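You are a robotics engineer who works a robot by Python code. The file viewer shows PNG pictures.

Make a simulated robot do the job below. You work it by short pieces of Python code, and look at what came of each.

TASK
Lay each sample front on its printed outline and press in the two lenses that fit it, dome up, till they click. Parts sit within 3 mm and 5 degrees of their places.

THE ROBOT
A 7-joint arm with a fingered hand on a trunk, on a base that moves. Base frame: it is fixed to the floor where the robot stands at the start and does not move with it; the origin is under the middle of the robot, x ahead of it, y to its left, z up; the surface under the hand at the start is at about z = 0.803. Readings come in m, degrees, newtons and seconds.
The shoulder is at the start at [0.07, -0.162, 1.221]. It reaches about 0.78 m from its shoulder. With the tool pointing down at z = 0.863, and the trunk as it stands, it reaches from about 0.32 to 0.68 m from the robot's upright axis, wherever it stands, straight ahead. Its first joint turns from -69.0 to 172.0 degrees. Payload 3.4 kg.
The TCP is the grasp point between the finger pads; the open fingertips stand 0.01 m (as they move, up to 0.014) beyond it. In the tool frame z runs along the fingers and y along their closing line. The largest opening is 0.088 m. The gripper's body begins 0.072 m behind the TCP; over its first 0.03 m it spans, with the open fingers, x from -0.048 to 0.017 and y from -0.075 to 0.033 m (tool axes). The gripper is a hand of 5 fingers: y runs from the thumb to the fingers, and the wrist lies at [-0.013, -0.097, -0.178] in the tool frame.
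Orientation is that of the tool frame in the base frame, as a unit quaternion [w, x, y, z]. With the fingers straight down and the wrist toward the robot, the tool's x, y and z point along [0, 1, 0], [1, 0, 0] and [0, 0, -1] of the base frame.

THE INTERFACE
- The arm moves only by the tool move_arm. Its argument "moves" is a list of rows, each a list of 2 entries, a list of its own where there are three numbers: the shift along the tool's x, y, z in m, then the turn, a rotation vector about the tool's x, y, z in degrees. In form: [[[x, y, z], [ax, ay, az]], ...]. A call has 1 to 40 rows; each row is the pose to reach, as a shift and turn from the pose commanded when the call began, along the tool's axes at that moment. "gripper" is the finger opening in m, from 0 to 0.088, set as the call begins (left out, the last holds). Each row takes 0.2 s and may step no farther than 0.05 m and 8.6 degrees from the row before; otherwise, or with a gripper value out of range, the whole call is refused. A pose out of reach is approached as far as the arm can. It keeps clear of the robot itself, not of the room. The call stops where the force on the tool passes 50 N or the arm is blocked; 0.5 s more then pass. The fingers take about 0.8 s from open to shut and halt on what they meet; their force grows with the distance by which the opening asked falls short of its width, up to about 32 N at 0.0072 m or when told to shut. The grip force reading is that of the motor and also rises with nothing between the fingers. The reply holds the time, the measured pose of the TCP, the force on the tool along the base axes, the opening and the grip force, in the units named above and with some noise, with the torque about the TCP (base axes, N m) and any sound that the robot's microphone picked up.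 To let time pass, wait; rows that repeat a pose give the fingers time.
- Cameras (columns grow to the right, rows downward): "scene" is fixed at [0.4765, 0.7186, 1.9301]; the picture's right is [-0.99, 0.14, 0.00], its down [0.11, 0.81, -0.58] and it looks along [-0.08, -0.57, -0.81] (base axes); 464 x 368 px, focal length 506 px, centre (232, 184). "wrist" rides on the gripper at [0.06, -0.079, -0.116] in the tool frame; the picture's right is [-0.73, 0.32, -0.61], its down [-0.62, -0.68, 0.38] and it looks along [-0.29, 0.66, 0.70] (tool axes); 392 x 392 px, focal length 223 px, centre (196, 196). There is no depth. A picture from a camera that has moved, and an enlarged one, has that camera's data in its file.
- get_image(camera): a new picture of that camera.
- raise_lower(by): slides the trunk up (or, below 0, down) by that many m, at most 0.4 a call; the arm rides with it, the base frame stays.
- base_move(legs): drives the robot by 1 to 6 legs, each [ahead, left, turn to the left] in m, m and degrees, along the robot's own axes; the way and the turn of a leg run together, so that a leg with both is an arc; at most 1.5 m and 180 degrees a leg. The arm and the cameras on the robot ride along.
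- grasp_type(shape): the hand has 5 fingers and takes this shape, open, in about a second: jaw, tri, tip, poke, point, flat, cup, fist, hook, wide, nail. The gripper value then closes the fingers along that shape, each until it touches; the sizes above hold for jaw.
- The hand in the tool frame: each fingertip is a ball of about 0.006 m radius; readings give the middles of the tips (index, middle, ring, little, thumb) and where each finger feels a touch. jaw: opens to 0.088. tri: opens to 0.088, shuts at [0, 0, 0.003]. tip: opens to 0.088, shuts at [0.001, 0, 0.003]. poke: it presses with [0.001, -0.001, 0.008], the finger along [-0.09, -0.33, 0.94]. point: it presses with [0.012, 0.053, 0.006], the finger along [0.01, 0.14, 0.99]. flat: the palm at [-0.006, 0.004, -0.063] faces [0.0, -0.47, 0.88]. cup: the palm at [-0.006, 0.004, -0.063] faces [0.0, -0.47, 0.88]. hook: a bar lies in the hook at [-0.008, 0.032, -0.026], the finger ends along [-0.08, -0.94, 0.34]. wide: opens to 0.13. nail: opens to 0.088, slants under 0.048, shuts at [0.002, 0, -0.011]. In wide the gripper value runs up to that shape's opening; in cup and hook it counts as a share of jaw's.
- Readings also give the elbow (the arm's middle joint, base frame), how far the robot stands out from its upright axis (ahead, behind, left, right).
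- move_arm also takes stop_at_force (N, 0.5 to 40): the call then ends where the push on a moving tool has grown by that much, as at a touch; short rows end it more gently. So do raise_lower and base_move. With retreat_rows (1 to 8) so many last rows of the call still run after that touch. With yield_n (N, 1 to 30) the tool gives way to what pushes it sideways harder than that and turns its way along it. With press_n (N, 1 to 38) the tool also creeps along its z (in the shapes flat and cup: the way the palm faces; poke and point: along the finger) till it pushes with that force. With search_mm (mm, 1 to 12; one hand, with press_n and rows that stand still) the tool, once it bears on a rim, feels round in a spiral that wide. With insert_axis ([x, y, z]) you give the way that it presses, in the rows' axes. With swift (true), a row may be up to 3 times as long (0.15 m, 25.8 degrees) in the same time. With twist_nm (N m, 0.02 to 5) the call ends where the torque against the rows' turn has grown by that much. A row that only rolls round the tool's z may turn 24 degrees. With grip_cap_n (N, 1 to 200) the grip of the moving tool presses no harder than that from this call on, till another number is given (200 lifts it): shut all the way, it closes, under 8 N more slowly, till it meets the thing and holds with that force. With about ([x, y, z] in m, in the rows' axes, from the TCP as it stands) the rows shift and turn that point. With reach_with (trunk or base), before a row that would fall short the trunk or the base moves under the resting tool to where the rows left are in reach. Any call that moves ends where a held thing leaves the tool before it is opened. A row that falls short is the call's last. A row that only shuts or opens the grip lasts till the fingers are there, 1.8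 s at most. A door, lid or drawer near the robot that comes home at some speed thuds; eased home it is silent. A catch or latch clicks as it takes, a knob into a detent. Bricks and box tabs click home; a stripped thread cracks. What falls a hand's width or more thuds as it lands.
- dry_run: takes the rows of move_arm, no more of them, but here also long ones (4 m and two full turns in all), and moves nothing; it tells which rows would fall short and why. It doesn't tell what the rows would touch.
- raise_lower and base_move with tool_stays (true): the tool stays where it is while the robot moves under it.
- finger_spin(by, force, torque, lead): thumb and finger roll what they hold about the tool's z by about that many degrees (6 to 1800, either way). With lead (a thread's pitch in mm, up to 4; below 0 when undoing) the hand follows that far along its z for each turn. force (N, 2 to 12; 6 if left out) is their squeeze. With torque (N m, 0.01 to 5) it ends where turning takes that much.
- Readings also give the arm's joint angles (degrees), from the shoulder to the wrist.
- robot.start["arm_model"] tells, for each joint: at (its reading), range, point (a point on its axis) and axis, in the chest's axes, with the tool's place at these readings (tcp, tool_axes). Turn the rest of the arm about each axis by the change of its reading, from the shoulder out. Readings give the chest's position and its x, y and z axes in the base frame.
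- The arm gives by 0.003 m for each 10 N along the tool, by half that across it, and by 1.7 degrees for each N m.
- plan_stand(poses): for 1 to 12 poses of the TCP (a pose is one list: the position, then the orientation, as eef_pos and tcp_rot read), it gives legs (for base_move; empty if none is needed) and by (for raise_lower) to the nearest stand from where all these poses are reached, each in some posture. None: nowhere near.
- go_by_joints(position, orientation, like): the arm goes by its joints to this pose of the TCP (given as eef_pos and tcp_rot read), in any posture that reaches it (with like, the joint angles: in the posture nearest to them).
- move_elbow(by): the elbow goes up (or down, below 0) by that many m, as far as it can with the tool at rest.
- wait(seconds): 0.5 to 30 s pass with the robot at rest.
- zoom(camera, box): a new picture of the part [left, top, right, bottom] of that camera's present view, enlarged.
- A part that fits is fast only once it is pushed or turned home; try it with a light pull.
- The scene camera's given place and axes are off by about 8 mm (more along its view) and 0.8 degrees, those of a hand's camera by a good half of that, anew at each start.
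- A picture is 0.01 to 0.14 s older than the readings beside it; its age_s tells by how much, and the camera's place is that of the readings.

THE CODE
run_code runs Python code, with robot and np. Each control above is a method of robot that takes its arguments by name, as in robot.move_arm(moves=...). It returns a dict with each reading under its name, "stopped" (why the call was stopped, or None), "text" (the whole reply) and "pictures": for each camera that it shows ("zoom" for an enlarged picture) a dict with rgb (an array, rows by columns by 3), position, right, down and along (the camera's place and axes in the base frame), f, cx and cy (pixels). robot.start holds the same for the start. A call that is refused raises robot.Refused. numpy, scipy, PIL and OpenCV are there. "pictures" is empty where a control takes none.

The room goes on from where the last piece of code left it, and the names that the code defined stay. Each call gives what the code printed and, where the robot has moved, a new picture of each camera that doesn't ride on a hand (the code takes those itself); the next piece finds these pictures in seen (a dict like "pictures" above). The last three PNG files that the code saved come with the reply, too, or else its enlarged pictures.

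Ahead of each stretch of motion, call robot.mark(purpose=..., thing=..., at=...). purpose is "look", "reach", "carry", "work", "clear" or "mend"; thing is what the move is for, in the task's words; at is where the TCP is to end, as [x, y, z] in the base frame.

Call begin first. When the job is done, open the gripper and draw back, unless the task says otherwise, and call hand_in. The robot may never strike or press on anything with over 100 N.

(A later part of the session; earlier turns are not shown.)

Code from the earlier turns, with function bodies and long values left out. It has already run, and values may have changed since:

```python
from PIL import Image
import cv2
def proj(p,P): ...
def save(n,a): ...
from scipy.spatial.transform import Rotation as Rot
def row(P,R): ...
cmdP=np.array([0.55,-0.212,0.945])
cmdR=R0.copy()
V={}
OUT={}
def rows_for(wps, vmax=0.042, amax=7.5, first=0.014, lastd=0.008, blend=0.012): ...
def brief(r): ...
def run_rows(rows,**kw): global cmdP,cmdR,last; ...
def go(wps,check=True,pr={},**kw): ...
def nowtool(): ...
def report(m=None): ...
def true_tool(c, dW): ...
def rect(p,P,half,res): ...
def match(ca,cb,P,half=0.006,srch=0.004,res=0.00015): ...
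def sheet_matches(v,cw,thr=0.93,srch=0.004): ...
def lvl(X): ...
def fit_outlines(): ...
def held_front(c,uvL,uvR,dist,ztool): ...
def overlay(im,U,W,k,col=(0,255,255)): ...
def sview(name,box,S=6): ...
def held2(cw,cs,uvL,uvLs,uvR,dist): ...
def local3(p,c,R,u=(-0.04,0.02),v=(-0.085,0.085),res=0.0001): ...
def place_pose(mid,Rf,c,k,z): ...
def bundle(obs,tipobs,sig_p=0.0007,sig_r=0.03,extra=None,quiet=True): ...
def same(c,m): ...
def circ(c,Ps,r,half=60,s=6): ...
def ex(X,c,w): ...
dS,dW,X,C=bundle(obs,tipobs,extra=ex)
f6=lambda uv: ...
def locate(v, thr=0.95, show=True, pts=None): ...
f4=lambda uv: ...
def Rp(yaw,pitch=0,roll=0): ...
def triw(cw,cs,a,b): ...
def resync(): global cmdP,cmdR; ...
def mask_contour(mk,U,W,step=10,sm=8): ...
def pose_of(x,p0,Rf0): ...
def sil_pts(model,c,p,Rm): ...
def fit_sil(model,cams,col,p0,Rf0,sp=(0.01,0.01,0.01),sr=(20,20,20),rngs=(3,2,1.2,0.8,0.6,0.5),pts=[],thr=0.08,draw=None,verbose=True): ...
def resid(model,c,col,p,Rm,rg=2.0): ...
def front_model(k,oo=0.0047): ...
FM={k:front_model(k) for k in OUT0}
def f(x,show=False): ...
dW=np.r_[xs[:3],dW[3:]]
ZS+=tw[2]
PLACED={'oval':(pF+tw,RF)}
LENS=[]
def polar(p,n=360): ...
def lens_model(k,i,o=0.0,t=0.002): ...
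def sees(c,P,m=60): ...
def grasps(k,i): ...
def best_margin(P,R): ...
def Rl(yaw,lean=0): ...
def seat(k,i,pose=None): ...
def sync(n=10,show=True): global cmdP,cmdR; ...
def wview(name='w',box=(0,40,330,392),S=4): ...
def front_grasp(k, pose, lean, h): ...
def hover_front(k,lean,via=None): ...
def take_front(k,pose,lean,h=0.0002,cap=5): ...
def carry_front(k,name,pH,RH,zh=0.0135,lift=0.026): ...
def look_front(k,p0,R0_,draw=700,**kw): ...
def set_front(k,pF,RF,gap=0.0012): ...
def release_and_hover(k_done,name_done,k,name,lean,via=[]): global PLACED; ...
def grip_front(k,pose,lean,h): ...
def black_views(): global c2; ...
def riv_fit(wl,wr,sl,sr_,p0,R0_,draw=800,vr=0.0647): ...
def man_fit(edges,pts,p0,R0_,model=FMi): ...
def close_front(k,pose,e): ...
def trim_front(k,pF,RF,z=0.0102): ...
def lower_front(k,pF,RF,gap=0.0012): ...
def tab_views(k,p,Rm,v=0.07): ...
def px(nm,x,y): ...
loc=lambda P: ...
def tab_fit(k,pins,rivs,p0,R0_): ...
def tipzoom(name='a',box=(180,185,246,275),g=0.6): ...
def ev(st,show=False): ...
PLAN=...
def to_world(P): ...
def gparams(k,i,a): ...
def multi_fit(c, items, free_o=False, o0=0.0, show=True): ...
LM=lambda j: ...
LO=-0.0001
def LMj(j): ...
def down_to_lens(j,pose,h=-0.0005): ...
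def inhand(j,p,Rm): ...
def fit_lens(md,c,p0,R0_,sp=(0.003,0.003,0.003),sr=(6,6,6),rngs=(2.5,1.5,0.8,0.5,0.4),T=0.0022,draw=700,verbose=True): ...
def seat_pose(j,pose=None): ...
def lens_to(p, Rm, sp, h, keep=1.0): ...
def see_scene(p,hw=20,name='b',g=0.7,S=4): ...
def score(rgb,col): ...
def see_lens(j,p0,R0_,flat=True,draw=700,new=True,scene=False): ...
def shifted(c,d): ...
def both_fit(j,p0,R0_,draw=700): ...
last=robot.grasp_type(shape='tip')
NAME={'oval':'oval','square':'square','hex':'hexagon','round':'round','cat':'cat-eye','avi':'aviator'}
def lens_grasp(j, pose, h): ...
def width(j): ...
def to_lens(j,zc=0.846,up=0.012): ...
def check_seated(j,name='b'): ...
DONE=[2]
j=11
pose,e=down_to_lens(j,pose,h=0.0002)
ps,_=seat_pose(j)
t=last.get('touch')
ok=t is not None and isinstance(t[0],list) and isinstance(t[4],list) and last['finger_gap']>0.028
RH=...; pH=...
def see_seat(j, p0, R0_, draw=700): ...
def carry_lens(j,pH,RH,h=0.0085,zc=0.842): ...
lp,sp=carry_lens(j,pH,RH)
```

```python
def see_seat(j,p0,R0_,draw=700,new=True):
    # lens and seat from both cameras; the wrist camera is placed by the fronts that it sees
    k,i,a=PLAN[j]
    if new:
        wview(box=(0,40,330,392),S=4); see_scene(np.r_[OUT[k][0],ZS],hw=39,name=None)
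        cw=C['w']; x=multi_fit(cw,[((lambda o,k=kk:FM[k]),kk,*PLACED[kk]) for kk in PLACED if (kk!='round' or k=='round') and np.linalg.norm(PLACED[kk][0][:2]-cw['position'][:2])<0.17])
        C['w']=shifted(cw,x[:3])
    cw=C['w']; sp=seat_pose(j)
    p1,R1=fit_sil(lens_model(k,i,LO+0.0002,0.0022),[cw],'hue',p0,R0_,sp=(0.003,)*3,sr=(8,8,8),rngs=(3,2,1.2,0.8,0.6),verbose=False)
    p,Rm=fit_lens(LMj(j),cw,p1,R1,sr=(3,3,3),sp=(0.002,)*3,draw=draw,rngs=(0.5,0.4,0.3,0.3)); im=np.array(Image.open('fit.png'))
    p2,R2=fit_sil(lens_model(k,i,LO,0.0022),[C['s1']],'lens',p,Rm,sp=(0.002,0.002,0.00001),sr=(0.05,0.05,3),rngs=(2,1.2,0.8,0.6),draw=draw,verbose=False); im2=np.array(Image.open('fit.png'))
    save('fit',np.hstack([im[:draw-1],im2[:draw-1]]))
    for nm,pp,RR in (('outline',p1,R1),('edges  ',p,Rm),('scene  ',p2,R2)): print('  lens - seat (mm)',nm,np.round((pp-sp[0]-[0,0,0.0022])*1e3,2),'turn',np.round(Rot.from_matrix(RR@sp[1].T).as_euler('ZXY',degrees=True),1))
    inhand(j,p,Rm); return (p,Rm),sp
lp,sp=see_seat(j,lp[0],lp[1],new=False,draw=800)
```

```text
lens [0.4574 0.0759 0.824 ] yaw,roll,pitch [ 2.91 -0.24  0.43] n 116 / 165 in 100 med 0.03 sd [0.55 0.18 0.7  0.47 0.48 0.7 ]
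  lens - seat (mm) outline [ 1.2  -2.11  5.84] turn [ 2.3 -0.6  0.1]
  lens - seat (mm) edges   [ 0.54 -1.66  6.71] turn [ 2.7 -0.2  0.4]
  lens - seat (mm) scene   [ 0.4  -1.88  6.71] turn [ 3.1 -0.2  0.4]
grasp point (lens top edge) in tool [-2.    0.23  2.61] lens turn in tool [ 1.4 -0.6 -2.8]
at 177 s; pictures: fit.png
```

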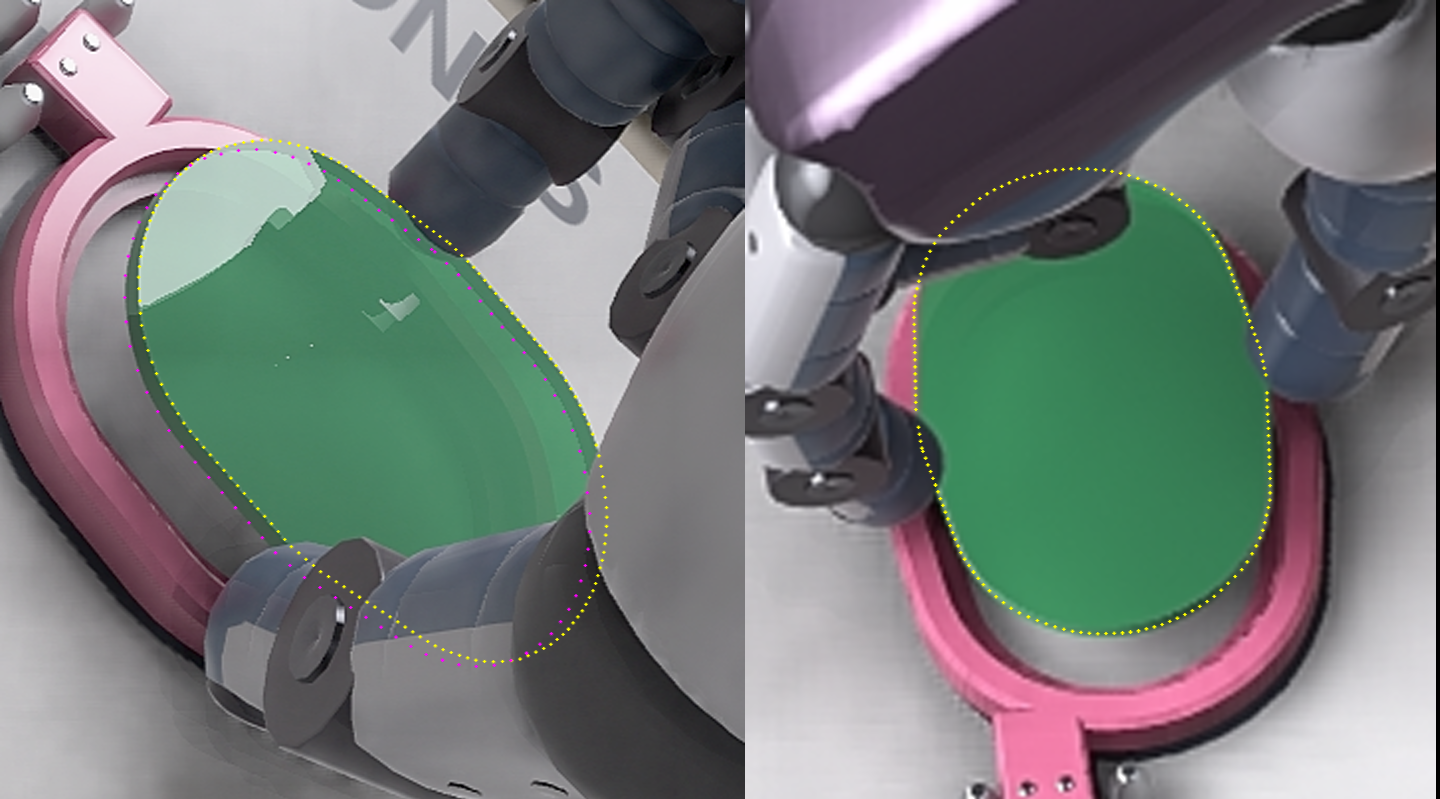

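```python
def trim_lens(j,lp,sp,h=0.0047,keep=0.6,tilt=0.7):
    e=Rot.from_matrix(lp[1]@sp[1].T).as_euler('ZXY',degrees=True); e[1:]*=tilt; Re=Rot.from_euler('ZXY',e,degrees=True).as_matrix()@sp[1]
    P,R=true_tool(C['w'],dW); D=sp[1]@Re.T; Pn=sp[0]+[0,0,0.0022+h]+D@(P-lp[0]); P1=Pn-(P-cmdP)*keep; R1=D@cmdR
    run_rows([row(np.r_[P1[:2],cmdP[2]*0.5+P1[2]*0.5],R1),row(P1,R1)]); report()
    return see_seat(j,sp[0]+[0,0,0.0022+h],sp[1])
lp,sp=trim_lens(j,lp,sp)
```

```text
clock 178.0 | eef_pos [0.4574, 0.0789, 0.8244] | ft_force [-0.2, 1.4, 0.5] | finger_gap 0.0304 | gripper_force 2.3 | joint [21.7, 29.0, -52.9, 95.6, -2.0, -73.1, 73.6] | tips [-0.0008, 0.0216, 0.0044] [-0.0012, -0.0215, 0.0017] | stopped None
   >> touch: [[0.0002, 0.0184, 0.0038], -, -, -, [-0.0024, -0.0167, 0.0028]]
   >> joints allow a turn about the tool's z of: [10.0, -70.0]
tool by camera - cmd (mm) [ 0.1719 -0.432  -2.2734] deg [-0.0848 -0.1675  0.1089] | reading-cmd [ 1.2246 -0.7427 -0.7948] [-0.1117 -0.0559  0.2329]
multi: seen-known [-0.62  0.41 -1.97] o -0.00 [196, 178, 6, 0, 0] med 0.14
lens [0.4576 0.0774 0.8221] yaw,roll,pitch [ 0.31 -0.32  0.45] n 117 / 165 in 95 med 0.03 sd [0.52 0.19 0.67 0.48 0.44 0.74]
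  lens - seat (mm) outline [ 1.26 -0.64  4.14] turn [-0.4 -0.6  0.2]
  lens - seat (mm) edges   [ 0.76 -0.18  4.83] turn [ 0.1 -0.3  0.5]
  lens - seat (mm) scene   [ 0.44 -0.37  4.82] turn [ 0.2 -0.3  0.5]
grasp point (lens top edge) in tool [-1.99  0.46  2.77] lens turn in tool [ 1.8 -0.6 -2.8]
at 178 s; pictures: scene, fit.png
```

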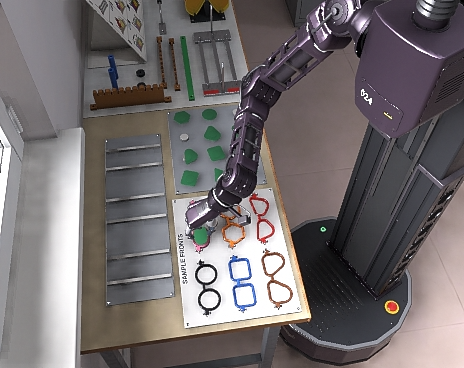

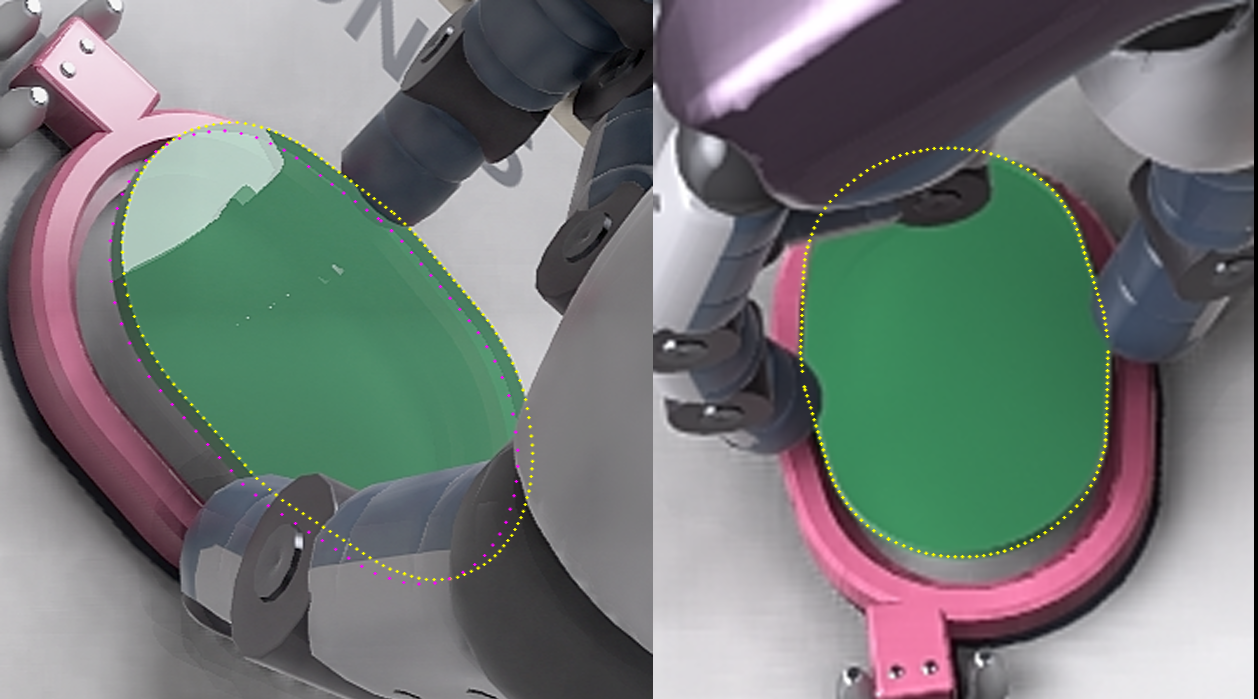

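```python
def drop_lens(j,extra=0.004):
    run_rows([row(cmdP,cmdR)],gripper=round(width(j)+extra,4))
    sp=seat_pose(j); return see_seat(j,sp[0]+[0,0,0.0007],sp[1])
lp,sp=drop_lens(j)
```

```text
clock 179.4 | eef_pos [0.4573, 0.079, 0.8245] | ft_force [-0.2, 0.6, 0.3] | finger_gap 0.0378 | gripper_force 0.1 | joint [21.7, 29.0, -52.9, 95.7, -2.0, -73.2, 73.6] | tips [-0.0006, 0.0242, 0.0043] [-0.0012, -0.0257, 0.0017] | stopped None
   >> mean force: [0.05, 0.03, -0.35]
   >> joints allow a turn about the tool's z of: [10.0, -70.0]
multi: seen-known [-0.61  0.52 -1.86] o -0.00 [221, 180, 6, 0, 0] med 0.18
lens [0.4577 0.078  0.8146] yaw,roll,pitch [-0.5  -0.58  0.62] n 141 / 165 in 104 med 0.05 sd [0.37 0.17 0.53 0.54 0.37 0.73]
  lens - seat (mm) outline [ 1.03 -0.15 -2.63] turn [1.  1.3 1.9]
  lens - seat (mm) edges   [ 0.88  0.43 -2.66] turn [-0.7 -0.6  0.6]
  lens - seat (mm) scene   [ 0.12 -0.88 -2.66] turn [ 0.5 -0.6  0.6]
grasp point (lens top edge) in tool [-1.42  0.62 10.27] lens turn in tool [ 2.1 -0.8 -1.9]
at 179 s; pictures: scene, fit.png
```

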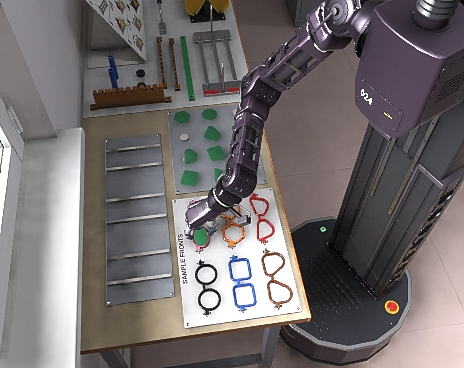

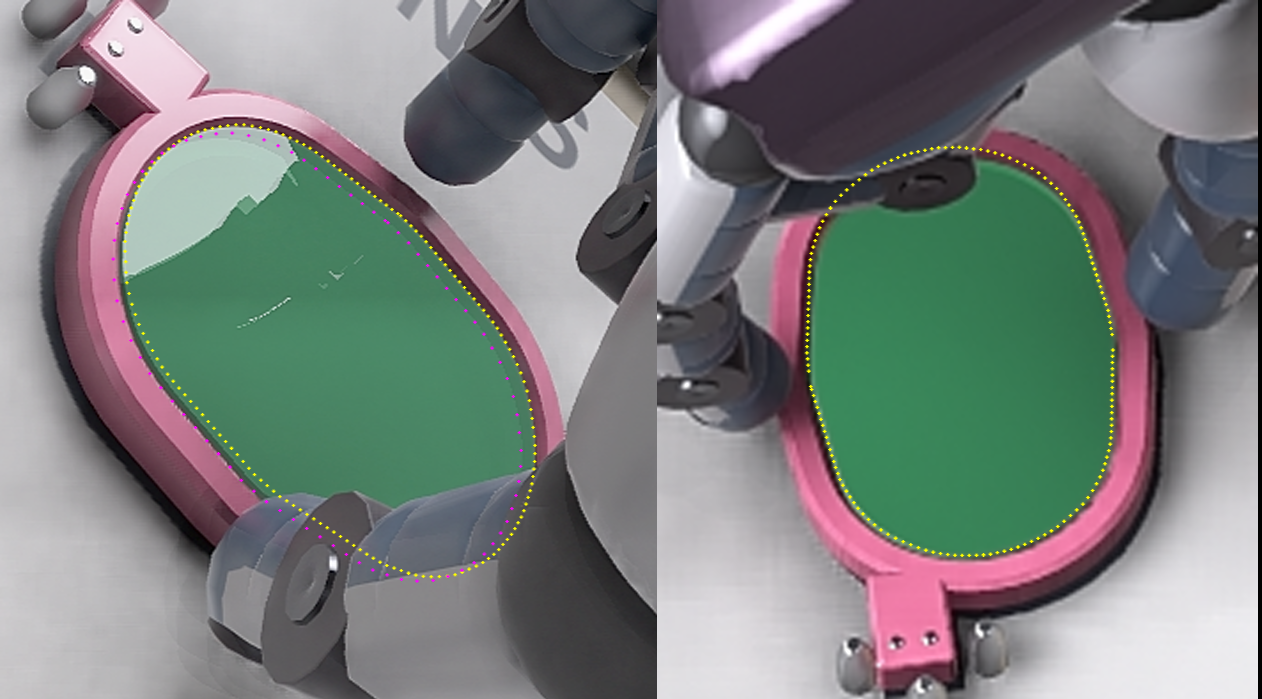

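```python
def press_lens(j,F=12,n=8):
    global cmdP
    k,i,a=PLAN[j]; ps,_=seat_pose(j); P,R=true_tool(C['w'],dW); Pp=np.r_[ps[:2],0.829]-R@[0,-0.0015,0]-(P-cmdP)*0.6; Pp[2]=cmdP[2]+0.8295-P[2]
    robot.mark(purpose='work',thing=NAME[k]+' lens',at=[float(Pp[0]),float(Pp[1]),0.823])
    run_rows([row(Pp,cmdR)])
    r=run_rows([row(cmdP,cmdR)]*2+[row(cmdP-[0,0,0.002],cmdR)]+[row(cmdP-[0,0,0.004],cmdR)]*(n-3),gripper=0.003,grip_cap_n=9,press_n=F)
    cmdP=np.r_[cmdP[:2],r['eef_pos'][2]-0.0031]
    return 'snap' in r['text'] or 'click' in r['text']
print('snapped',press_lens(j))
wview(box=(60,110,280,330),S=4); save('a',V['w']['rgb'])
```

```text
clock 180.1 | eef_pos [0.4606, 0.078, 0.8274] | ft_force [-0.1, -0.8, 1.6] | finger_gap 0.0378 | gripper_force 0.0 | joint [21.8, 29.2, -52.5, 96.2, -1.6, -73.8, 73.5] | tips [-0.0006, 0.0242, 0.0043] [-0.0012, -0.0257, 0.0017] | stopped None
   >> joints allow a turn about the tool's z of: [10.0, -70.0]
clock 183.3 | eef_pos [0.457, 0.0789, 0.823] | ft_force [-4.2, -0.8, 11.2] | finger_gap 0.0066 | gripper_force 8.8 | joint [21.5, 28.8, -52.5, 94.8, -2.0, -72.4, 73.7] | tips [0.0027, 0.0019, 0.0011] [-0.0003, -0.0068, 0.0009] | stopped None
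   >> mean force: [-4.16, -0.39, 12.28]
   >> touch: [-, -, -, -, [0.002, -0.0071, 0.007]]
   >> joints allow a turn about the tool's z of: [10.0, -70.0]
   >> heard: snap
snapped True
at 183 s; pictures: scene, a.png
```

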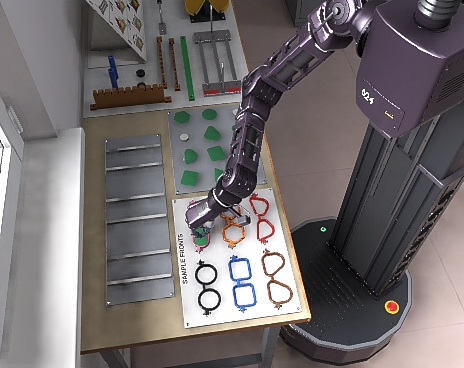

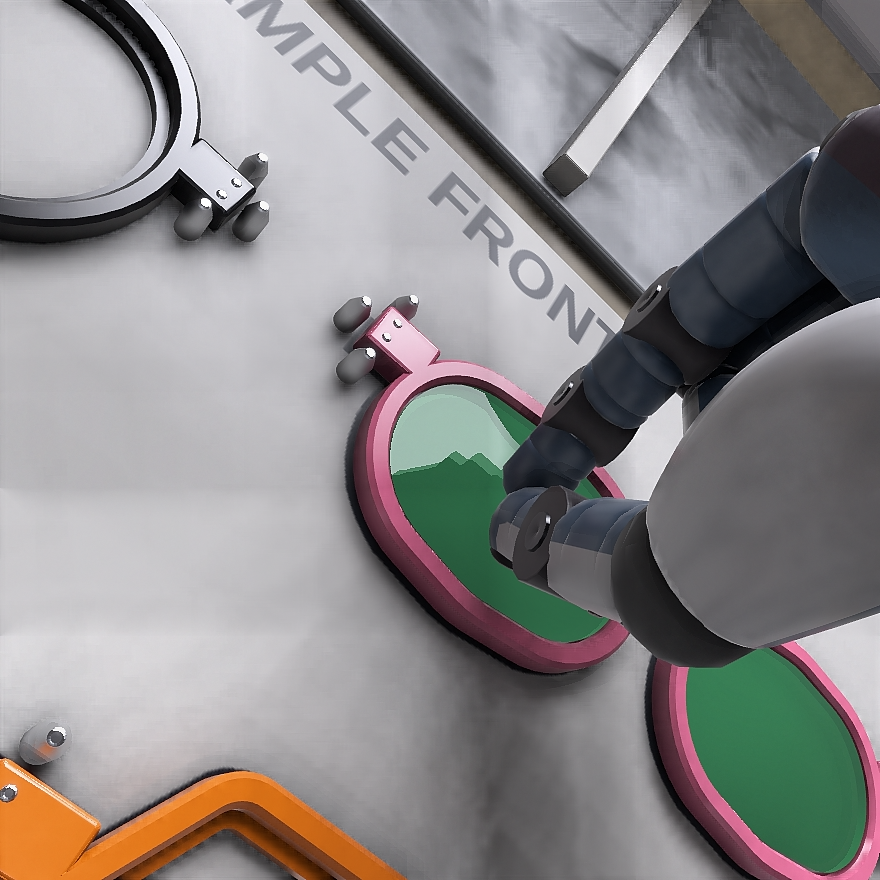

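```python
DONE.append(11)
def chain_ok(j,a):
    k,i,_=PLAN[j]; P1=np.r_[LENS[j]['p'][:2],0.83]; R1=Rp(a+LENS[j]['yaw'],-1.2); P2=np.r_[seat_pose(j)[0][:2],0.83]; R2=Rp(a,-1.2)
    t=robot.dry_run(moves=[row(P1,R1),row(P1-[0,0,0.012],R1),row(P2+[0,0,0.012],R2),row(P2-[0,0,0.008],R2),row(P2-[0,0,0.008],Rp(a-4,-4.5))])['text'].split('\n')[0]
    return t[:170]
for j,al in {1:[0,90],5:[0,90],0:[0,60],9:[0,60],6:[15,30],10:[40],7:[8,74],3:[105],4:[58],8:[124,50]}.items():
    for a in al: print(j,PLAN[j][:2],a,chain_ok(j,a))
```

```text
1 ('square', 0) 0 every row is in reach
1 ('square', 0) 90 every row is in reach
5 ('square', 1) 0 every row is in reach
5 ('square', 1) 90 every row is in reach
0 ('hex', 1) 0 every row is in reach
0 ('hex', 1) 60 every row is in reach
9 ('hex', 0) 0 every row is in reach
9 ('hex', 0) 60 every row is in reach
6 ('round', 1) 15 every row is in reach
6 ('round', 1) 30 every row is in reach
10 ('round', 0) 40 every row is in reach
7 ('cat', 1) 8 every row is in reach
7 ('cat', 1) 74 every row is in reach
3 ('cat', 0) 105 every row is in reach
4 ('avi', 0) 58 every row is in reach
8 ('avi', 1) 124 every row is in reach
8 ('avi', 1) 50 every row is in reach
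at 183 s; pictures: scene
```

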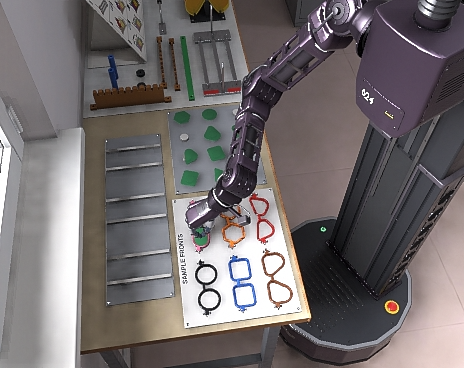

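```python
PLAN.update({0:('hex',1,0),9:('hex',0,0),6:('round',1,15),10:('round',0,25)})
def take_lens(j,pose,h=0.0001):
    Pg,Rg=lens_grasp(j,pose,h); P,R=true_tool(C['w'],dW)
    go([(Pg-(P-cmdP)*0.6,Rg@R.T@cmdR)],pr=dict(first=0.006,lastd=0.003))
    for n in range(2):
        pose=see_lens(j,*pose); P,R=true_tool(C['w'],dW); Pg,Rg=lens_grasp(j,pose,h); e=R.T@(P-Pg); print('tool - wanted (tool axes, mm)',np.round(e*1e3,2))
        if abs(e[2])<0.0009 and abs(e[0])<0.0018 and abs(e[1])<0.002: break
        if n==1 or np.abs(e).max()>0.004: print('NOT CLOSED'); return None
        run_rows([row(cmdP-R@e,cmdR)]*2)
    run_rows([row(cmdP,cmdR)],gripper=0.0,grip_cap_n=2.2)
    pH,RH=see_lens(j,*pose,flat=False); inhand(j,pH,RH); t=last.get('touch')
    if not(t is not None and isinstance(t[0],list) and isinstance(t[4],list) and abs(last['finger_gap']-width(j)+0.002)<0.003): print('CHECK GRIP'); return None
    return pH,RH
j=1; pose=to_lens(j); check_seated(11); H=take_lens(j,pose)
```

```text
clock 184.4 | eef_pos [0.4597, 0.0761, 0.8276] | ft_force [-0.3, 0.0, 0.2] | finger_gap 0.0066 | gripper_force 9.1 | joint [21.5, 29.1, -52.1, 96.0, -1.7, -73.5, 73.2] | tips [0.0027, 0.0019, 0.0011] [0.0001, -0.0062, 0.0006] | stopped stopped in row 2: the held thing left the tool; the commanded pose is now the measured one
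   >> joints allow a turn about the tool's z of: [10.0, -70.0]
   >> stopped in row 2: the held thing left the tool; the commanded pose is now the measured one
clock 186.4 | eef_pos [0.4667, -0.1075, 0.8304] | ft_force [0.0, -0.7, 0.0] | finger_gap 0.0522 | gripper_force 0.2 | joint [27.0, 57.4, -70.1, 105.6, 8.8, -75.4, 109.7] | tips [0.0002, 0.0314, 0.0042] [0.0001, -0.0324, 0.0032] | stopped None
   >> joints allow a turn about the tool's z of: [10.0, -360.0]
sync: change [ 1.1256 -1.1059 -3.5896] [-0.2044 -0.2591 -0.3261] reading-cmd [-1.7803 -0.6909  2.3739] rms 0.77
tool by camera - cmd (mm) [-1.5327 -3.1512  1.5062] deg [0.3215 0.4368 0.1603] | reading-cmd [-1.7803 -0.6909  2.3739] [0.127  0.4857 0.2214]
lens [ 0.4663 -0.1069  0.8162] yaw,roll,pitch [-19.77  -0.03   0.17] n 171 / 206 in 165 med 0.02 sd [0.08 0.09 0.16 0.13 0.11 0.11]
seen-known [-0.4556 -1.5647 -0.5734] elbow [0.2905, -0.3027, 1.1292]
scene: front off [ 0.67 -0.65] lens off seat (as if level with the rim top) [0.25 1.01] yaw -0.4
clock 187.5 | eef_pos [0.4678, -0.1064, 0.817] | ft_force [0.5, 0.6, 0.1] | finger_gap 0.0522 | gripper_force 0.0 | joint [26.1, 55.7, -70.4, 103.1, 6.9, -74.2, 110.5] | tips [0.0002, 0.0314, 0.0042] [0.0001, -0.0324, 0.0032] | stopped None
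   >> joints allow a turn about the tool's z of: [10.0, -360.0]
lens [ 0.4673 -0.1058  0.8178] yaw,roll,pitch [-19.73  -0.05   0.14] n 168 / 206 in 144 med 0.02 sd [0.12 0.12 0.2  0.14 0.13 0.13]
tool - wanted (tool axes, mm) [-1.11 -0.5   1.61]
clock 188.1 | eef_pos [0.4668, -0.1045, 0.8172] | ft_force [-0.5, 0.6, 0.2] | finger_gap 0.0522 | gripper_force 0.1 | joint [27.7, 55.8, -72.4, 103.0, 7.4, -74.3, 111.4] | tips [0.0002, 0.0314, 0.0042] [0.0001, -0.0324, 0.0032] | stopped None
   >> joints allow a turn about the tool's z of: [10.0, -360.0]
lens [ 0.4677 -0.1061  0.8174] yaw,roll,pitch [-19.8   -0.04  -0.05] n 167 / 206 in 139 med 0.02 sd [0.12 0.13 0.22 0.13 0.14 0.13]
tool - wanted (tool axes, mm) [ 0.67 -0.52  0.49]
clock 189.3 | eef_pos [0.4667, -0.1045, 0.8172] | ft_force [-0.1, -0.7, 0.0] | finger_gap 0.0397 | gripper_force 1.8 | joint [27.7, 55.8, -72.4, 103.0, 7.4, -74.3, 111.4] | tips [-0.0001, 0.0249, 0.0026] [0.0002, -0.026, 0.0017] | stopped None
   >> mean force: [-0.26, -0.13, -0.14]
   >> touch: [[-0.0006, 0.0209, 0.0027], -, -, -, [0.0002, -0.0213, 0.0018]]
   >> joints allow a turn about the tool's z of: [10.0, -360.0]
lens [ 0.4692 -0.1077  0.8156] yaw,roll,pitch [-19.58   0.86  -2.12] n 151 / 206 in 124 med 0.03 sd [0.15 0.16 0.26 0.19 0.17 0.14]
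   (outline fit differs by [ 0.6 -0.5 -1.1] [-19.1   1.4  -3.3] )
grasp point (lens top edge) in tool [-1.51  1.72  2.74] lens turn in tool [-0.5  0.8 -0.5]
at 189 s; pictures: scene, b.png, fit.png
```

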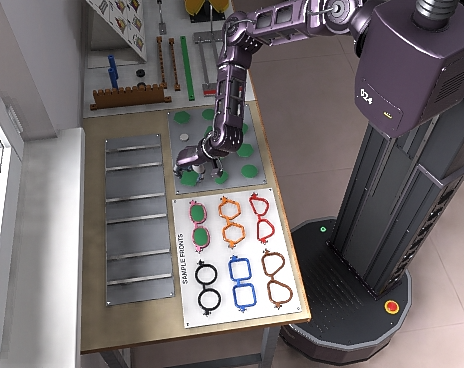

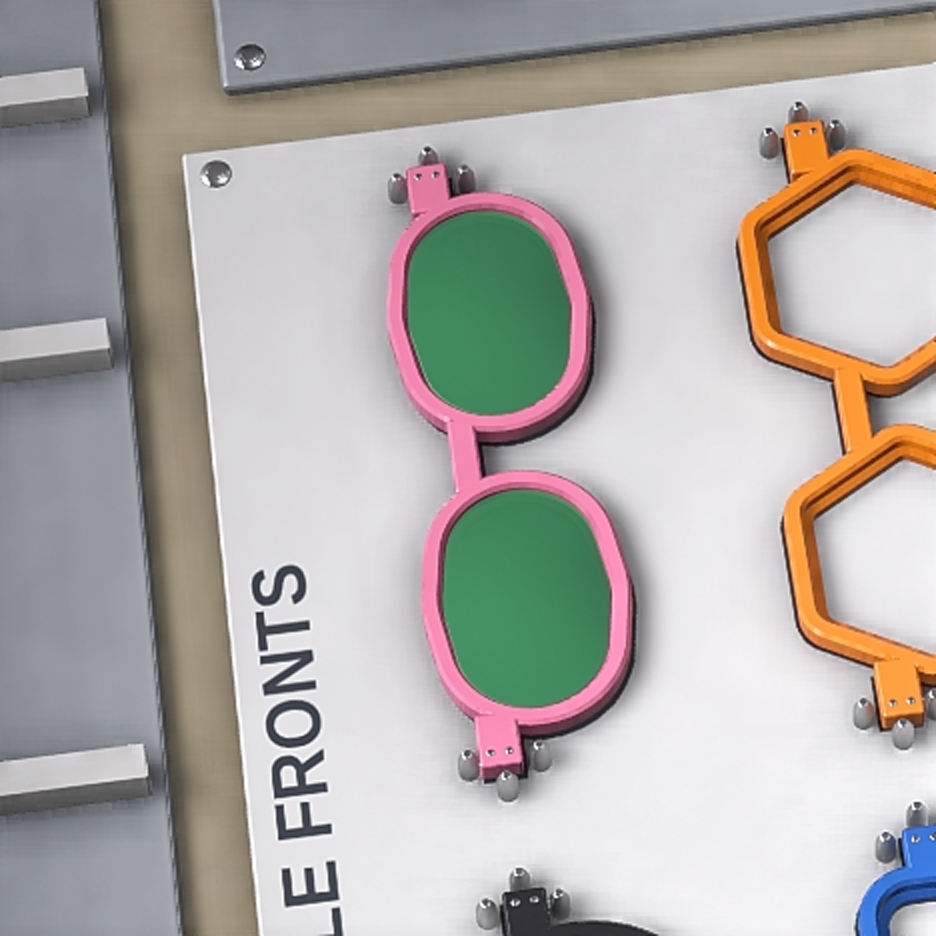

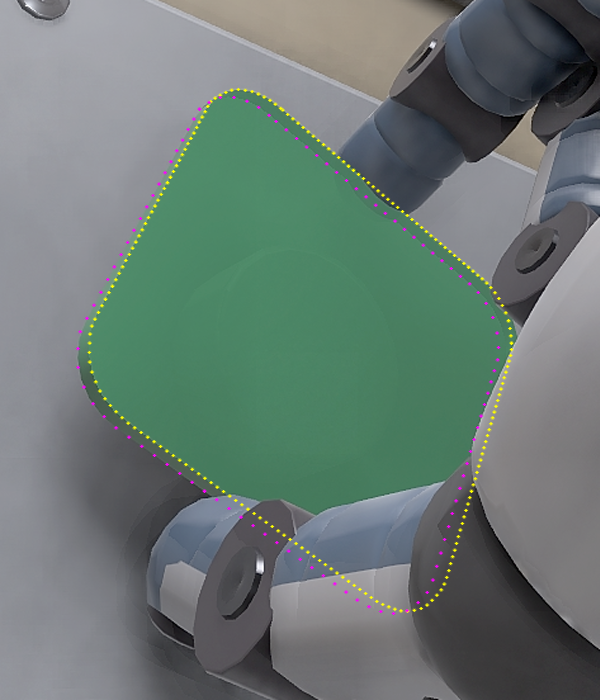

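```python
im=C['w']['rgb'].copy()
for x in range(60,281,20): cv2.line(im,((x-60)*5,0),((x-60)*5,1100),(255,255,0),1); cv2.putText(im,str(x),((x-60)*5+2,14),0,0.5,(255,0,0),1)
for y in range(110,331,20): cv2.line(im,(0,(y-110)*5),(1100,(y-110)*5),(255,255,0),1); cv2.putText(im,str(y),(2,(y-110)*5-3),0,0.5,(255,0,0),1)
save('a',im); print({k:v for k,v in C['w'].items() if k in('f','cx','cy')})
```

```text
{'f': 1114.5, 'cx': 680.0, 'cy': 430.0}
at 189 s; pictures: a.png
```

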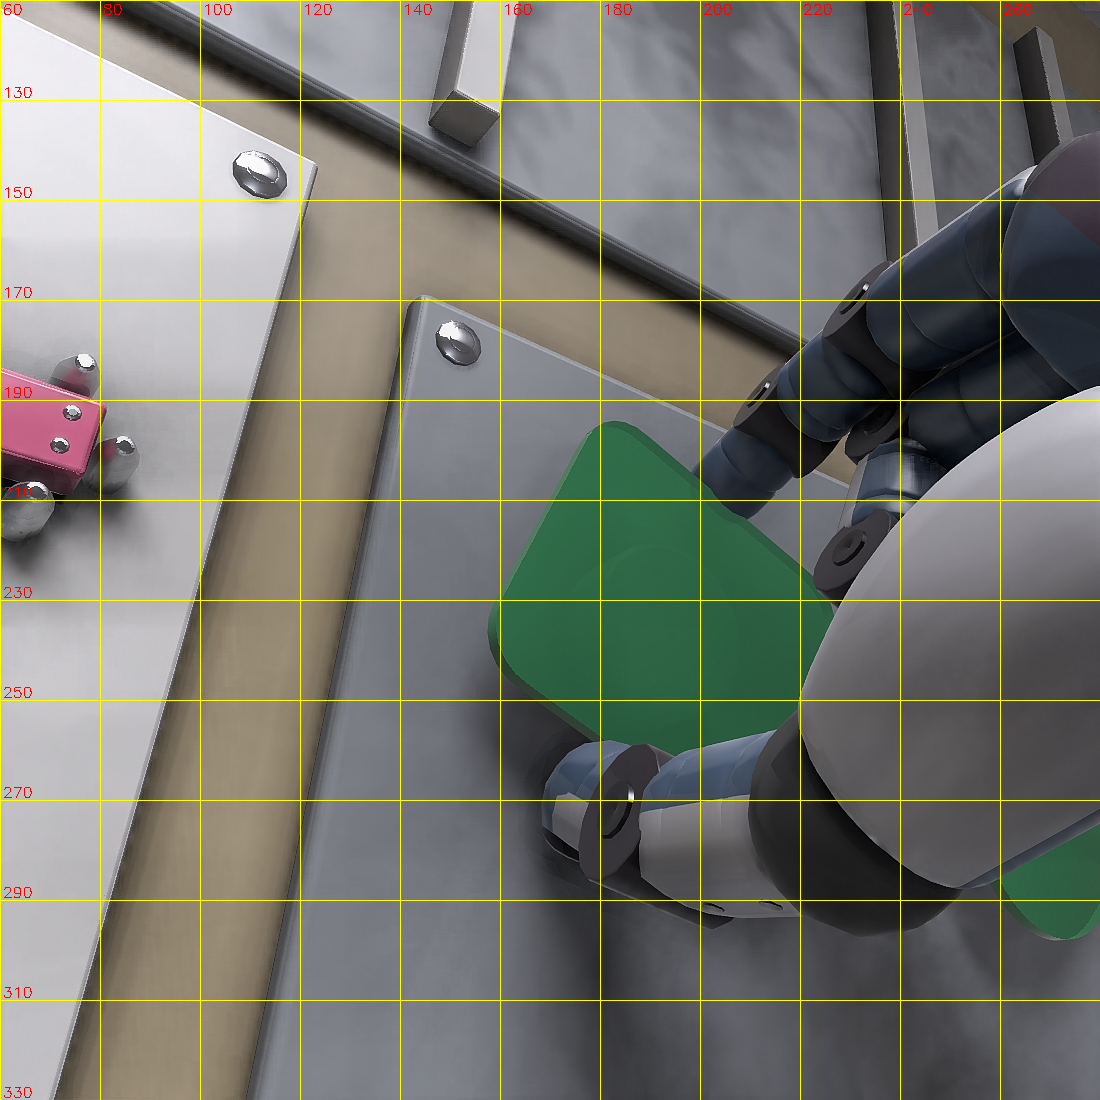

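```python
def unmasked(md,c,p,Rm):
    g=last['finger_gap']-0.04; s=np.array([-300*g,750*g]); w=np.array([1,1,1,1,1,0.7,0.4,0,0,0,0,1])[:,None]
    poly=np.array([(165,268),(171,257),(180,254),(195,256),(209,253),(216,248),(220,234),(219.5,223),(225,208),(300,180),(300,320),(160,300)],float)+s*w
    uv=proj(c,np.c_[md[0],np.full(len(md[0]),-0.001)]@Rm.T+p); S=c['f']/222.9; u=(uv-[c['cx'],c['cy']])/S+196
    ok=np.array([cv2.pointPolygonTest(poly.astype(np.float32),(float(a),float(b)),False)<0 for a,b in u]); return tuple(m[ok] for m in md)
def lens_in(c,j,p0,R0_,flat,draw):
    k,i,a=PLAN[j]; md=lens_model(k,i,LO+0.0001,0.0022)
    p,Rm=fit_sil(unmasked(md,c,p0,R0_),[c],'hue',p0,R0_,sp=(0.003,0.003,0.002),sr=(0.2,0.2,5) if flat else (5,5,8),rngs=(3,2,1.2,0.8,0.6),verbose=False)
    p2,R2=fit_lens(unmasked(LMj(j),c,p,Rm),c,p,Rm,sr=(0.2,0.2,3) if flat else (3,3,3),sp=(0.002,)*3,draw=draw,rngs=(0.5,0.4,0.3,0.3)); return (p,Rm),(p2,R2)
def see_lens(j,p0,R0_,flat=True,draw=700,new=True):
    if new: wview(box=(60,110,280,330),S=5)
    (p,Rm),(p2,R2)=lens_in(C['w'],j,p0,R0_,flat,draw)
    if np.linalg.norm(p2-p)>0.0012: print('   (outline fit differs by',np.round((p-p2)*1e3,1),np.round(Rot.from_matrix(Rm).as_euler('ZXY',degrees=True),1),')')
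    return p2,R2
def see_seat(j,p0,R0_,draw=700,new=True):
    # lens and seat from both cameras; the wrist camera is placed by the fronts that it sees
    k,i,a=PLAN[j]
    if new:
        wview(box=(0,40,330,392),S=4); see_scene(np.r_[OUT[k][0],ZS],hw=39,name=None)
        cw=C['w']; x=multi_fit(cw,[((lambda o,k=kk:FM[k]),kk,*PLACED[kk]) for kk in PLACED if (kk!='round' or k=='round') and np.linalg.norm(PLACED[kk][0][:2]-cw['position'][:2])<0.17])
        C['w']=shifted(cw,x[:3])
    cw=C['w']; sp=seat_pose(j); (p1,R1),(p,Rm)=lens_in(cw,j,p0,R0_,False,draw); im=np.array(Image.open('fit.png'))
    p2,R2=fit_sil(lens_model(k,i,LO,0.0022),[C['s1']],'lens',p,Rm,sp=(0.002,0.002,0.00001),sr=(0.05,0.05,3),rngs=(2,1.2,0.8,0.6),draw=draw,verbose=False); im2=np.array(Image.open('fit.png'))
    save('fit',np.hstack([im[:draw-1],im2[:draw-1]]))
    for nm,pp,RR in (('outline',p1,R1),('edges  ',p,Rm),('scene  ',p2,R2)): print('  lens - seat (mm)',nm,np.round((pp-sp[0]-[0,0,0.0022])*1e3,2),'turn',np.round(Rot.from_matrix(RR@sp[1].T).as_euler('ZXY',degrees=True),1))
    inhand(j,p,Rm); return (p,Rm),sp
def to_lens(j,zc=0.846):
    P,R=lens_grasp(j,(LENS[j]['p'],LENS[j]['R']),0.0135); d=P-cmdP; d[2]=0; d/=np.linalg.norm(d)
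    robot.mark(purpose='reach',thing=NAME[PLAN[j][0]]+' lens',at=[float(P[0]),float(P[1]),float(P[2]-0.0135)])
    z0=last['eef_pos'][2]
    if cmdP[2]<z0-0.002:
        r=run_rows([row(np.r_[cmdP[:2],z0+0.002],cmdR),row(np.r_[cmdP[:2],z0+0.009],cmdR)],gripper=0.011)
        if r['stopped']: sync()
    go([(np.r_[(cmdP+d*0.03)[:2],zc],cmdR),(np.r_[(P-d*0.035)[:2],zc],R),(P,R)],gripper=round(width(j)+0.009,4),pr=dict(first=0.014,lastd=0.009)); sync(); report()
    p,Rm=see_lens(j,LENS[j]['p'],LENS[j]['R']); print('seen-known',(p-LENS[j]['p'])*1e3,'elbow',last['elbow']); return p,Rm
def carry_lens(j,pH,RH,h=0.0085,zc=0.842):
    sp=seat_pose(j); P1,R1=lens_to(pH,RH,sp,h,keep=0.0); d=P1-cmdP; d[2]=0; d/=np.linalg.norm(d)
    robot.mark(purpose='carry',thing=NAME[PLAN[j][0]]+' lens',at=[float(P1[0]),float(P1[1]),float(P1[2]-0.004)])
    r=go([(np.r_[cmdP[:2],zc-0.009]+d*0.001,cmdR),(np.r_[(cmdP+d*0.03)[:2],zc],cmdR),(np.r_[(P1-d*0.03)[:2],zc-0.002],R1),(P1,R1)],pr=dict(first=0.004,lastd=0.006,blend=0.005)); report()
    return see_seat(j,sp[0]+[0,0,0.0022+h],sp[1])
pH,RH=see_lens(j,LENS[j]['p']+[0.001,-0.001,0.0005],LENS[j]['R'],flat=True,new=False); inhand(j,pH,RH)
lp,sp=carry_lens(j,pH,RH)
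```

```text
lens [ 0.4675 -0.1061  0.8187] yaw,roll,pitch [-20.35   0.04  -0.01] n 110 / 112 in 101 med 0.02 sd [0.2  0.19 0.34 0.15 0.19 0.16]
grasp point (lens top edge) in tool [-0.62 -0.33 -0.38] lens turn in tool [ 1.6 -0.   0.2]
clock 192.9 | eef_pos [0.3718, 0.2483, 0.8255] | ft_force [0.2, 0.1, -0.1] | finger_gap 0.0396 | gripper_force 2.0 | joint [65.6, -2.5, -120.9, 74.5, 35.4, -77.6, 128.4] | tips [-0.0001, 0.0249, 0.0026] [0.0002, -0.026, 0.0017] | stopped None
   >> touch: [[0.0002, 0.0209, 0.0032], -, -, -, [0.0001, -0.021, 0.0016]]
   >> joints allow a turn about the tool's z of: [40.0, -150.0]
tool by camera - cmd (mm) [-1.8678  0.3707  0.3174] deg [-0.0917  0.3617  0.0977] | reading-cmd [-1.6559  1.1567  0.083 ] [-0.1923  0.2577  0.1972]
multi: seen-known [ 0.83 -0.4  -0.77] o -0.00 [255, 261] med 0.18
lens [0.3713 0.2473 0.8252] yaw,roll,pitch [ 0.49  0.26 -1.11] n 113 / 114 in 100 med 0.02 sd [0.9  0.37 1.28 0.41 0.85 0.35]
  lens - seat (mm) outline [-1.84  0.62  7.96] turn [ 0.2 -0.5 -1. ]
  lens - seat (mm) edges   [-1.87  0.79  7.95] turn [ 0.4  0.3 -1.1]
  lens - seat (mm) scene   [-2.67  0.45  7.95] turn [ 0.3  0.3 -1.1]
grasp point (lens top edge) in tool [-0.61  0.46  1.28] lens turn in tool [ 0.1  0.3 -0.1]
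at 193 s; pictures: scene, fit.png
```

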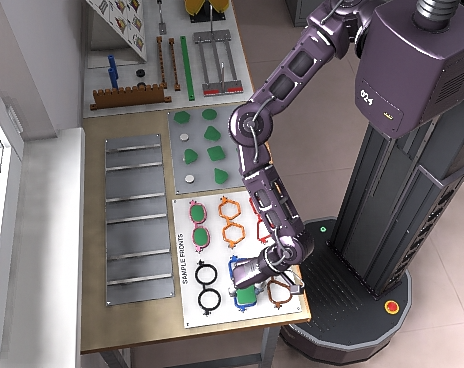

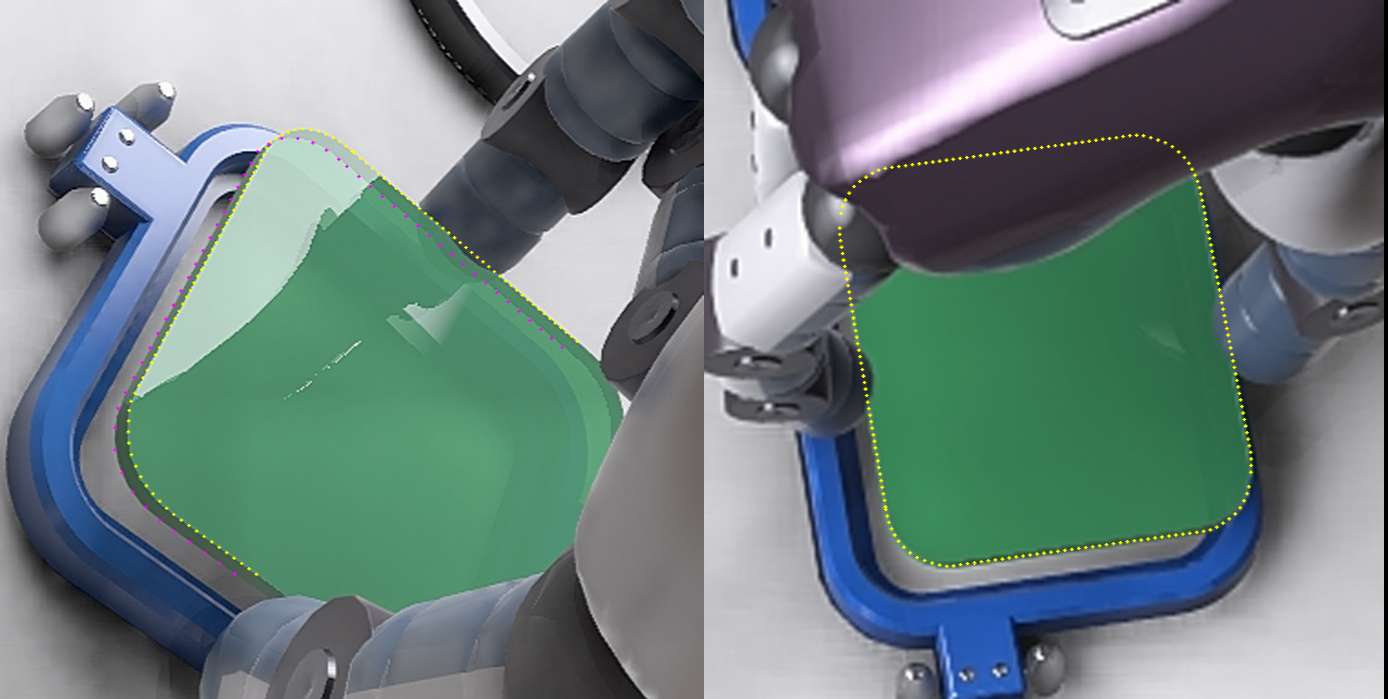

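```python
def see_seat(j,p0,R0_,draw=700,new=True):
    # lens and seat from both cameras; the wrist camera is placed by the fronts that it sees
    k,i,a=PLAN[j]
    if new:
        wview(box=(0,40,330,392),S=4); see_scene(np.r_[OUT[k][0],ZS],hw=39,name=None)
        cw=C['w']; x=multi_fit(cw,[((lambda o,k=kk:FM[k]),kk,*PLACED[kk]) for kk in PLACED if (kk!='round' or k=='round') and np.linalg.norm(PLACED[kk][0][:2]-cw['position'][:2])<0.17])
        C['w']=shifted(cw,x[:3])
    cw=C['w']; sp=seat_pose(j); (p1,R1),(p,Rm)=lens_in(cw,j,p0,R0_,False,draw); im=np.array(Image.open('fit.png'))
    p2,R2=fit_sil(lens_model(k,i,LO,0.0022),[C['s1']],'lens',p,Rm,sp=(0.002,0.002,0.00001),sr=(0.05,0.05,3),rngs=(2,1.2,0.8,0.6),draw=draw,verbose=False); im2=np.array(Image.open('fit.png'))
    save('fit',np.hstack([im[:draw-1],im2[:draw-1]]))
    A=np.zeros((3,3)); b=np.zeros(3)
    for c,pp,sl,sd in ((cw,p,0.35,1.3),(C['s1'],p2,0.25,50)):
        d=pp-c['position']; d/=np.linalg.norm(d); Wm=(np.eye(3)-np.outer(d,d))/sl**2+np.outer(d,d)/sd**2; A+=Wm; b+=Wm@pp
    pm=np.linalg.solve(A,b) if np.linalg.norm(p2-p)<0.002 else p
    for nm,pp,RR in (('edges ',p,Rm),('scene ',p2,R2),('MERGED',pm,Rm)): print('  lens - seat (mm)',nm,np.round((pp-sp[0]-[0,0,0.0022])*1e3,2),'turn',np.round(Rot.from_matrix(RR@sp[1].T).as_euler('ZXY',degrees=True),1))
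    inhand(j,pm,Rm); return (pm,Rm),sp
lp,sp=see_seat(j,*lp,new=False)
lp,sp=trim_lens(j,lp,sp,h=0.005)
```

```text
lens [0.3713 0.2473 0.8252] yaw,roll,pitch [ 0.51  0.26 -1.14] n 113 / 114 in 100 med 0.02 sd [0.9  0.37 1.27 0.41 0.85 0.35]
  lens - seat (mm) edges  [-1.84  0.77  7.9 ] turn [ 0.5  0.3 -1.1]
  lens - seat (mm) scene  [-2.69  0.43  7.91] turn [ 0.3  0.3 -1.1]
  lens - seat (mm) MERGED [-2.52  0.92  8.73] turn [ 0.5  0.3 -1.1]
grasp point (lens top edge) in tool [-0.47 -0.18  0.48] lens turn in tool [ 0.1  0.3 -0.1]
clock 193.5 | eef_pos [0.3738, 0.247, 0.8231] | ft_force [-0.1, 0.2, 0.0] | finger_gap 0.0396 | gripper_force 2.2 | joint [64.1, -1.6, -118.7, 73.7, 34.1, -77.7, 126.8] | tips [-0.0001, 0.0249, 0.0026] [0.0002, -0.026, 0.0017] | stopped None
   >> touch: [[-0.0006, 0.0206, 0.003], -, -, -, [0.0001, -0.0223, 0.004]]
   >> joints allow a turn about the tool's z of: [40.0, -150.0]
tool by camera - cmd (mm) [-1.3547 -1.2049 -0.1341] deg [0.2626 0.1179 0.0423] | reading-cmd [-1.1091  0.4695  0.9838] [0.1653 0.1075 0.0028]
multi: seen-known [ 0.76 -1.14 -1.29] o -0.00 [260, 254] med 0.21
lens [0.3731 0.246  0.8223] yaw,roll,pitch [-0.06  0.41 -0.36] n 112 / 114 in 104 med 0.02 sd [0.89 0.37 1.29 0.4  0.86 0.34]
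  lens - seat (mm) edges  [-0.08 -0.55  5.04] turn [-0.1  0.4 -0.4]
  lens - seat (mm) scene  [-0.44 -0.92  5.04] turn [-0.2  0.4 -0.4]
  lens - seat (mm) MERGED [-0.36 -0.62  5.42] turn [-0.1  0.4 -0.4]
grasp point (lens top edge) in tool [-0.57 -0.04  0.57] lens turn in tool [ 0.3  0.3 -0.1]
at 194 s; pictures: scene, fit.png
```

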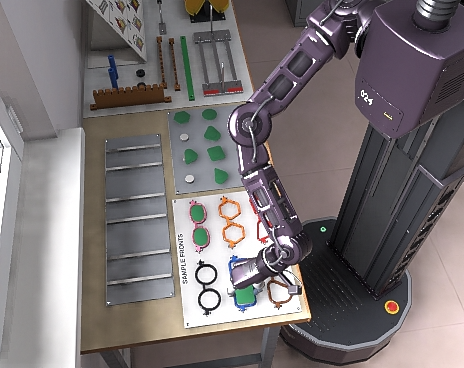

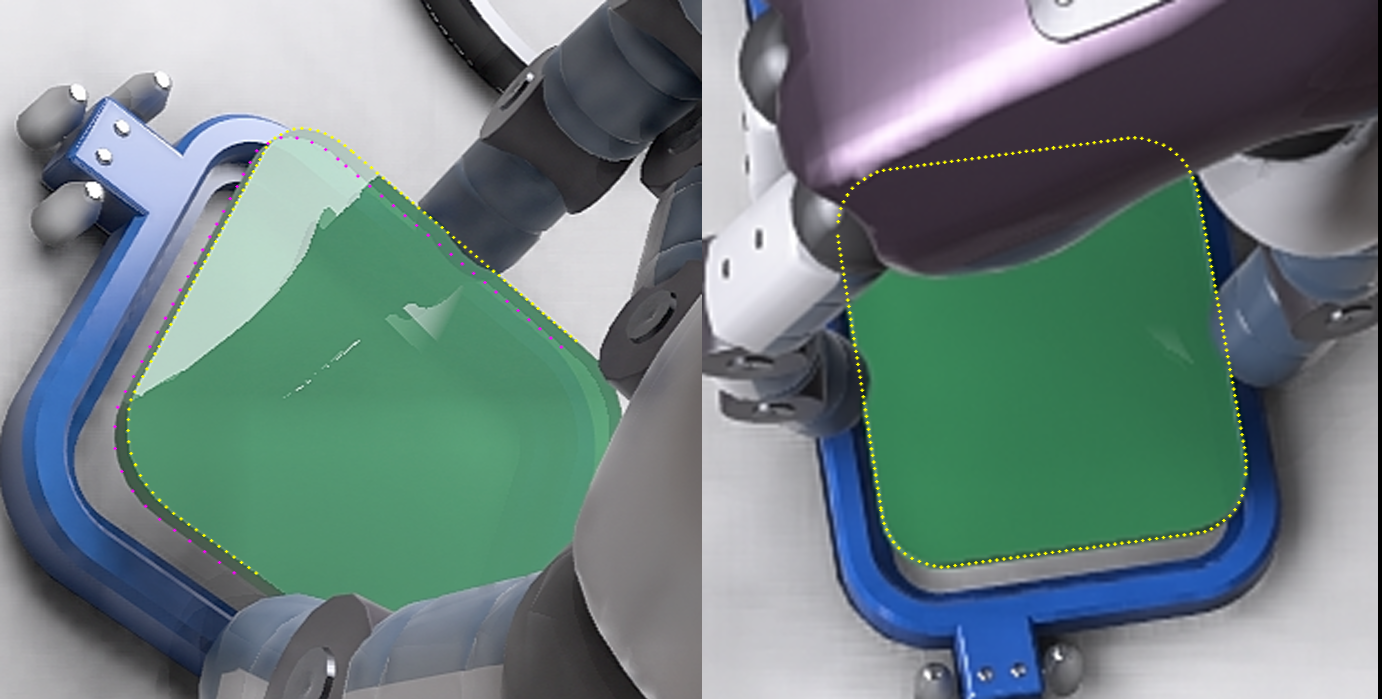

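```python
lp,sp=drop_lens(j)
```

```text
clock 194.7 | eef_pos [0.3738, 0.247, 0.823] | ft_force [0.3, 0.4, 1.3] | finger_gap 0.0444 | gripper_force 0.1 | joint [64.1, -1.6, -118.7, 73.7, 34.1, -77.7, 126.9] | tips [-0.0001, 0.028, 0.0035] [-0.0005, -0.0291, 0.002] | stopped None
   >> mean force: [-0.05, -0.09, 0.15]
   >> joints allow a turn about the tool's z of: [40.0, -150.0]
multi: seen-known [ 1.01 -1.48 -1.59] o -0.00 [268, 250] med 0.25
lens [0.3727 0.2476 0.8157] yaw,roll,pitch [0.82 0.09 0.05] n 123 / 147 in 115 med 0.02 sd [0.21 0.12 0.32 0.24 0.24 0.2 ]
  lens - seat (mm) edges  [-0.46  1.07 -1.54] turn [0.8 0.1 0.1]
  lens - seat (mm) scene  [ 0.26 -0.17 -1.54] turn [0.9 0.1 0.1]
  lens - seat (mm) MERGED [ 0.18 -0.   -2.11] turn [0.8 0.1 0.1]
grasp point (lens top edge) in tool [-0.34  0.64  8.4 ] lens turn in tool [ 0.7 -0.  -0.9]
at 195 s; pictures: scene, fit.png
```

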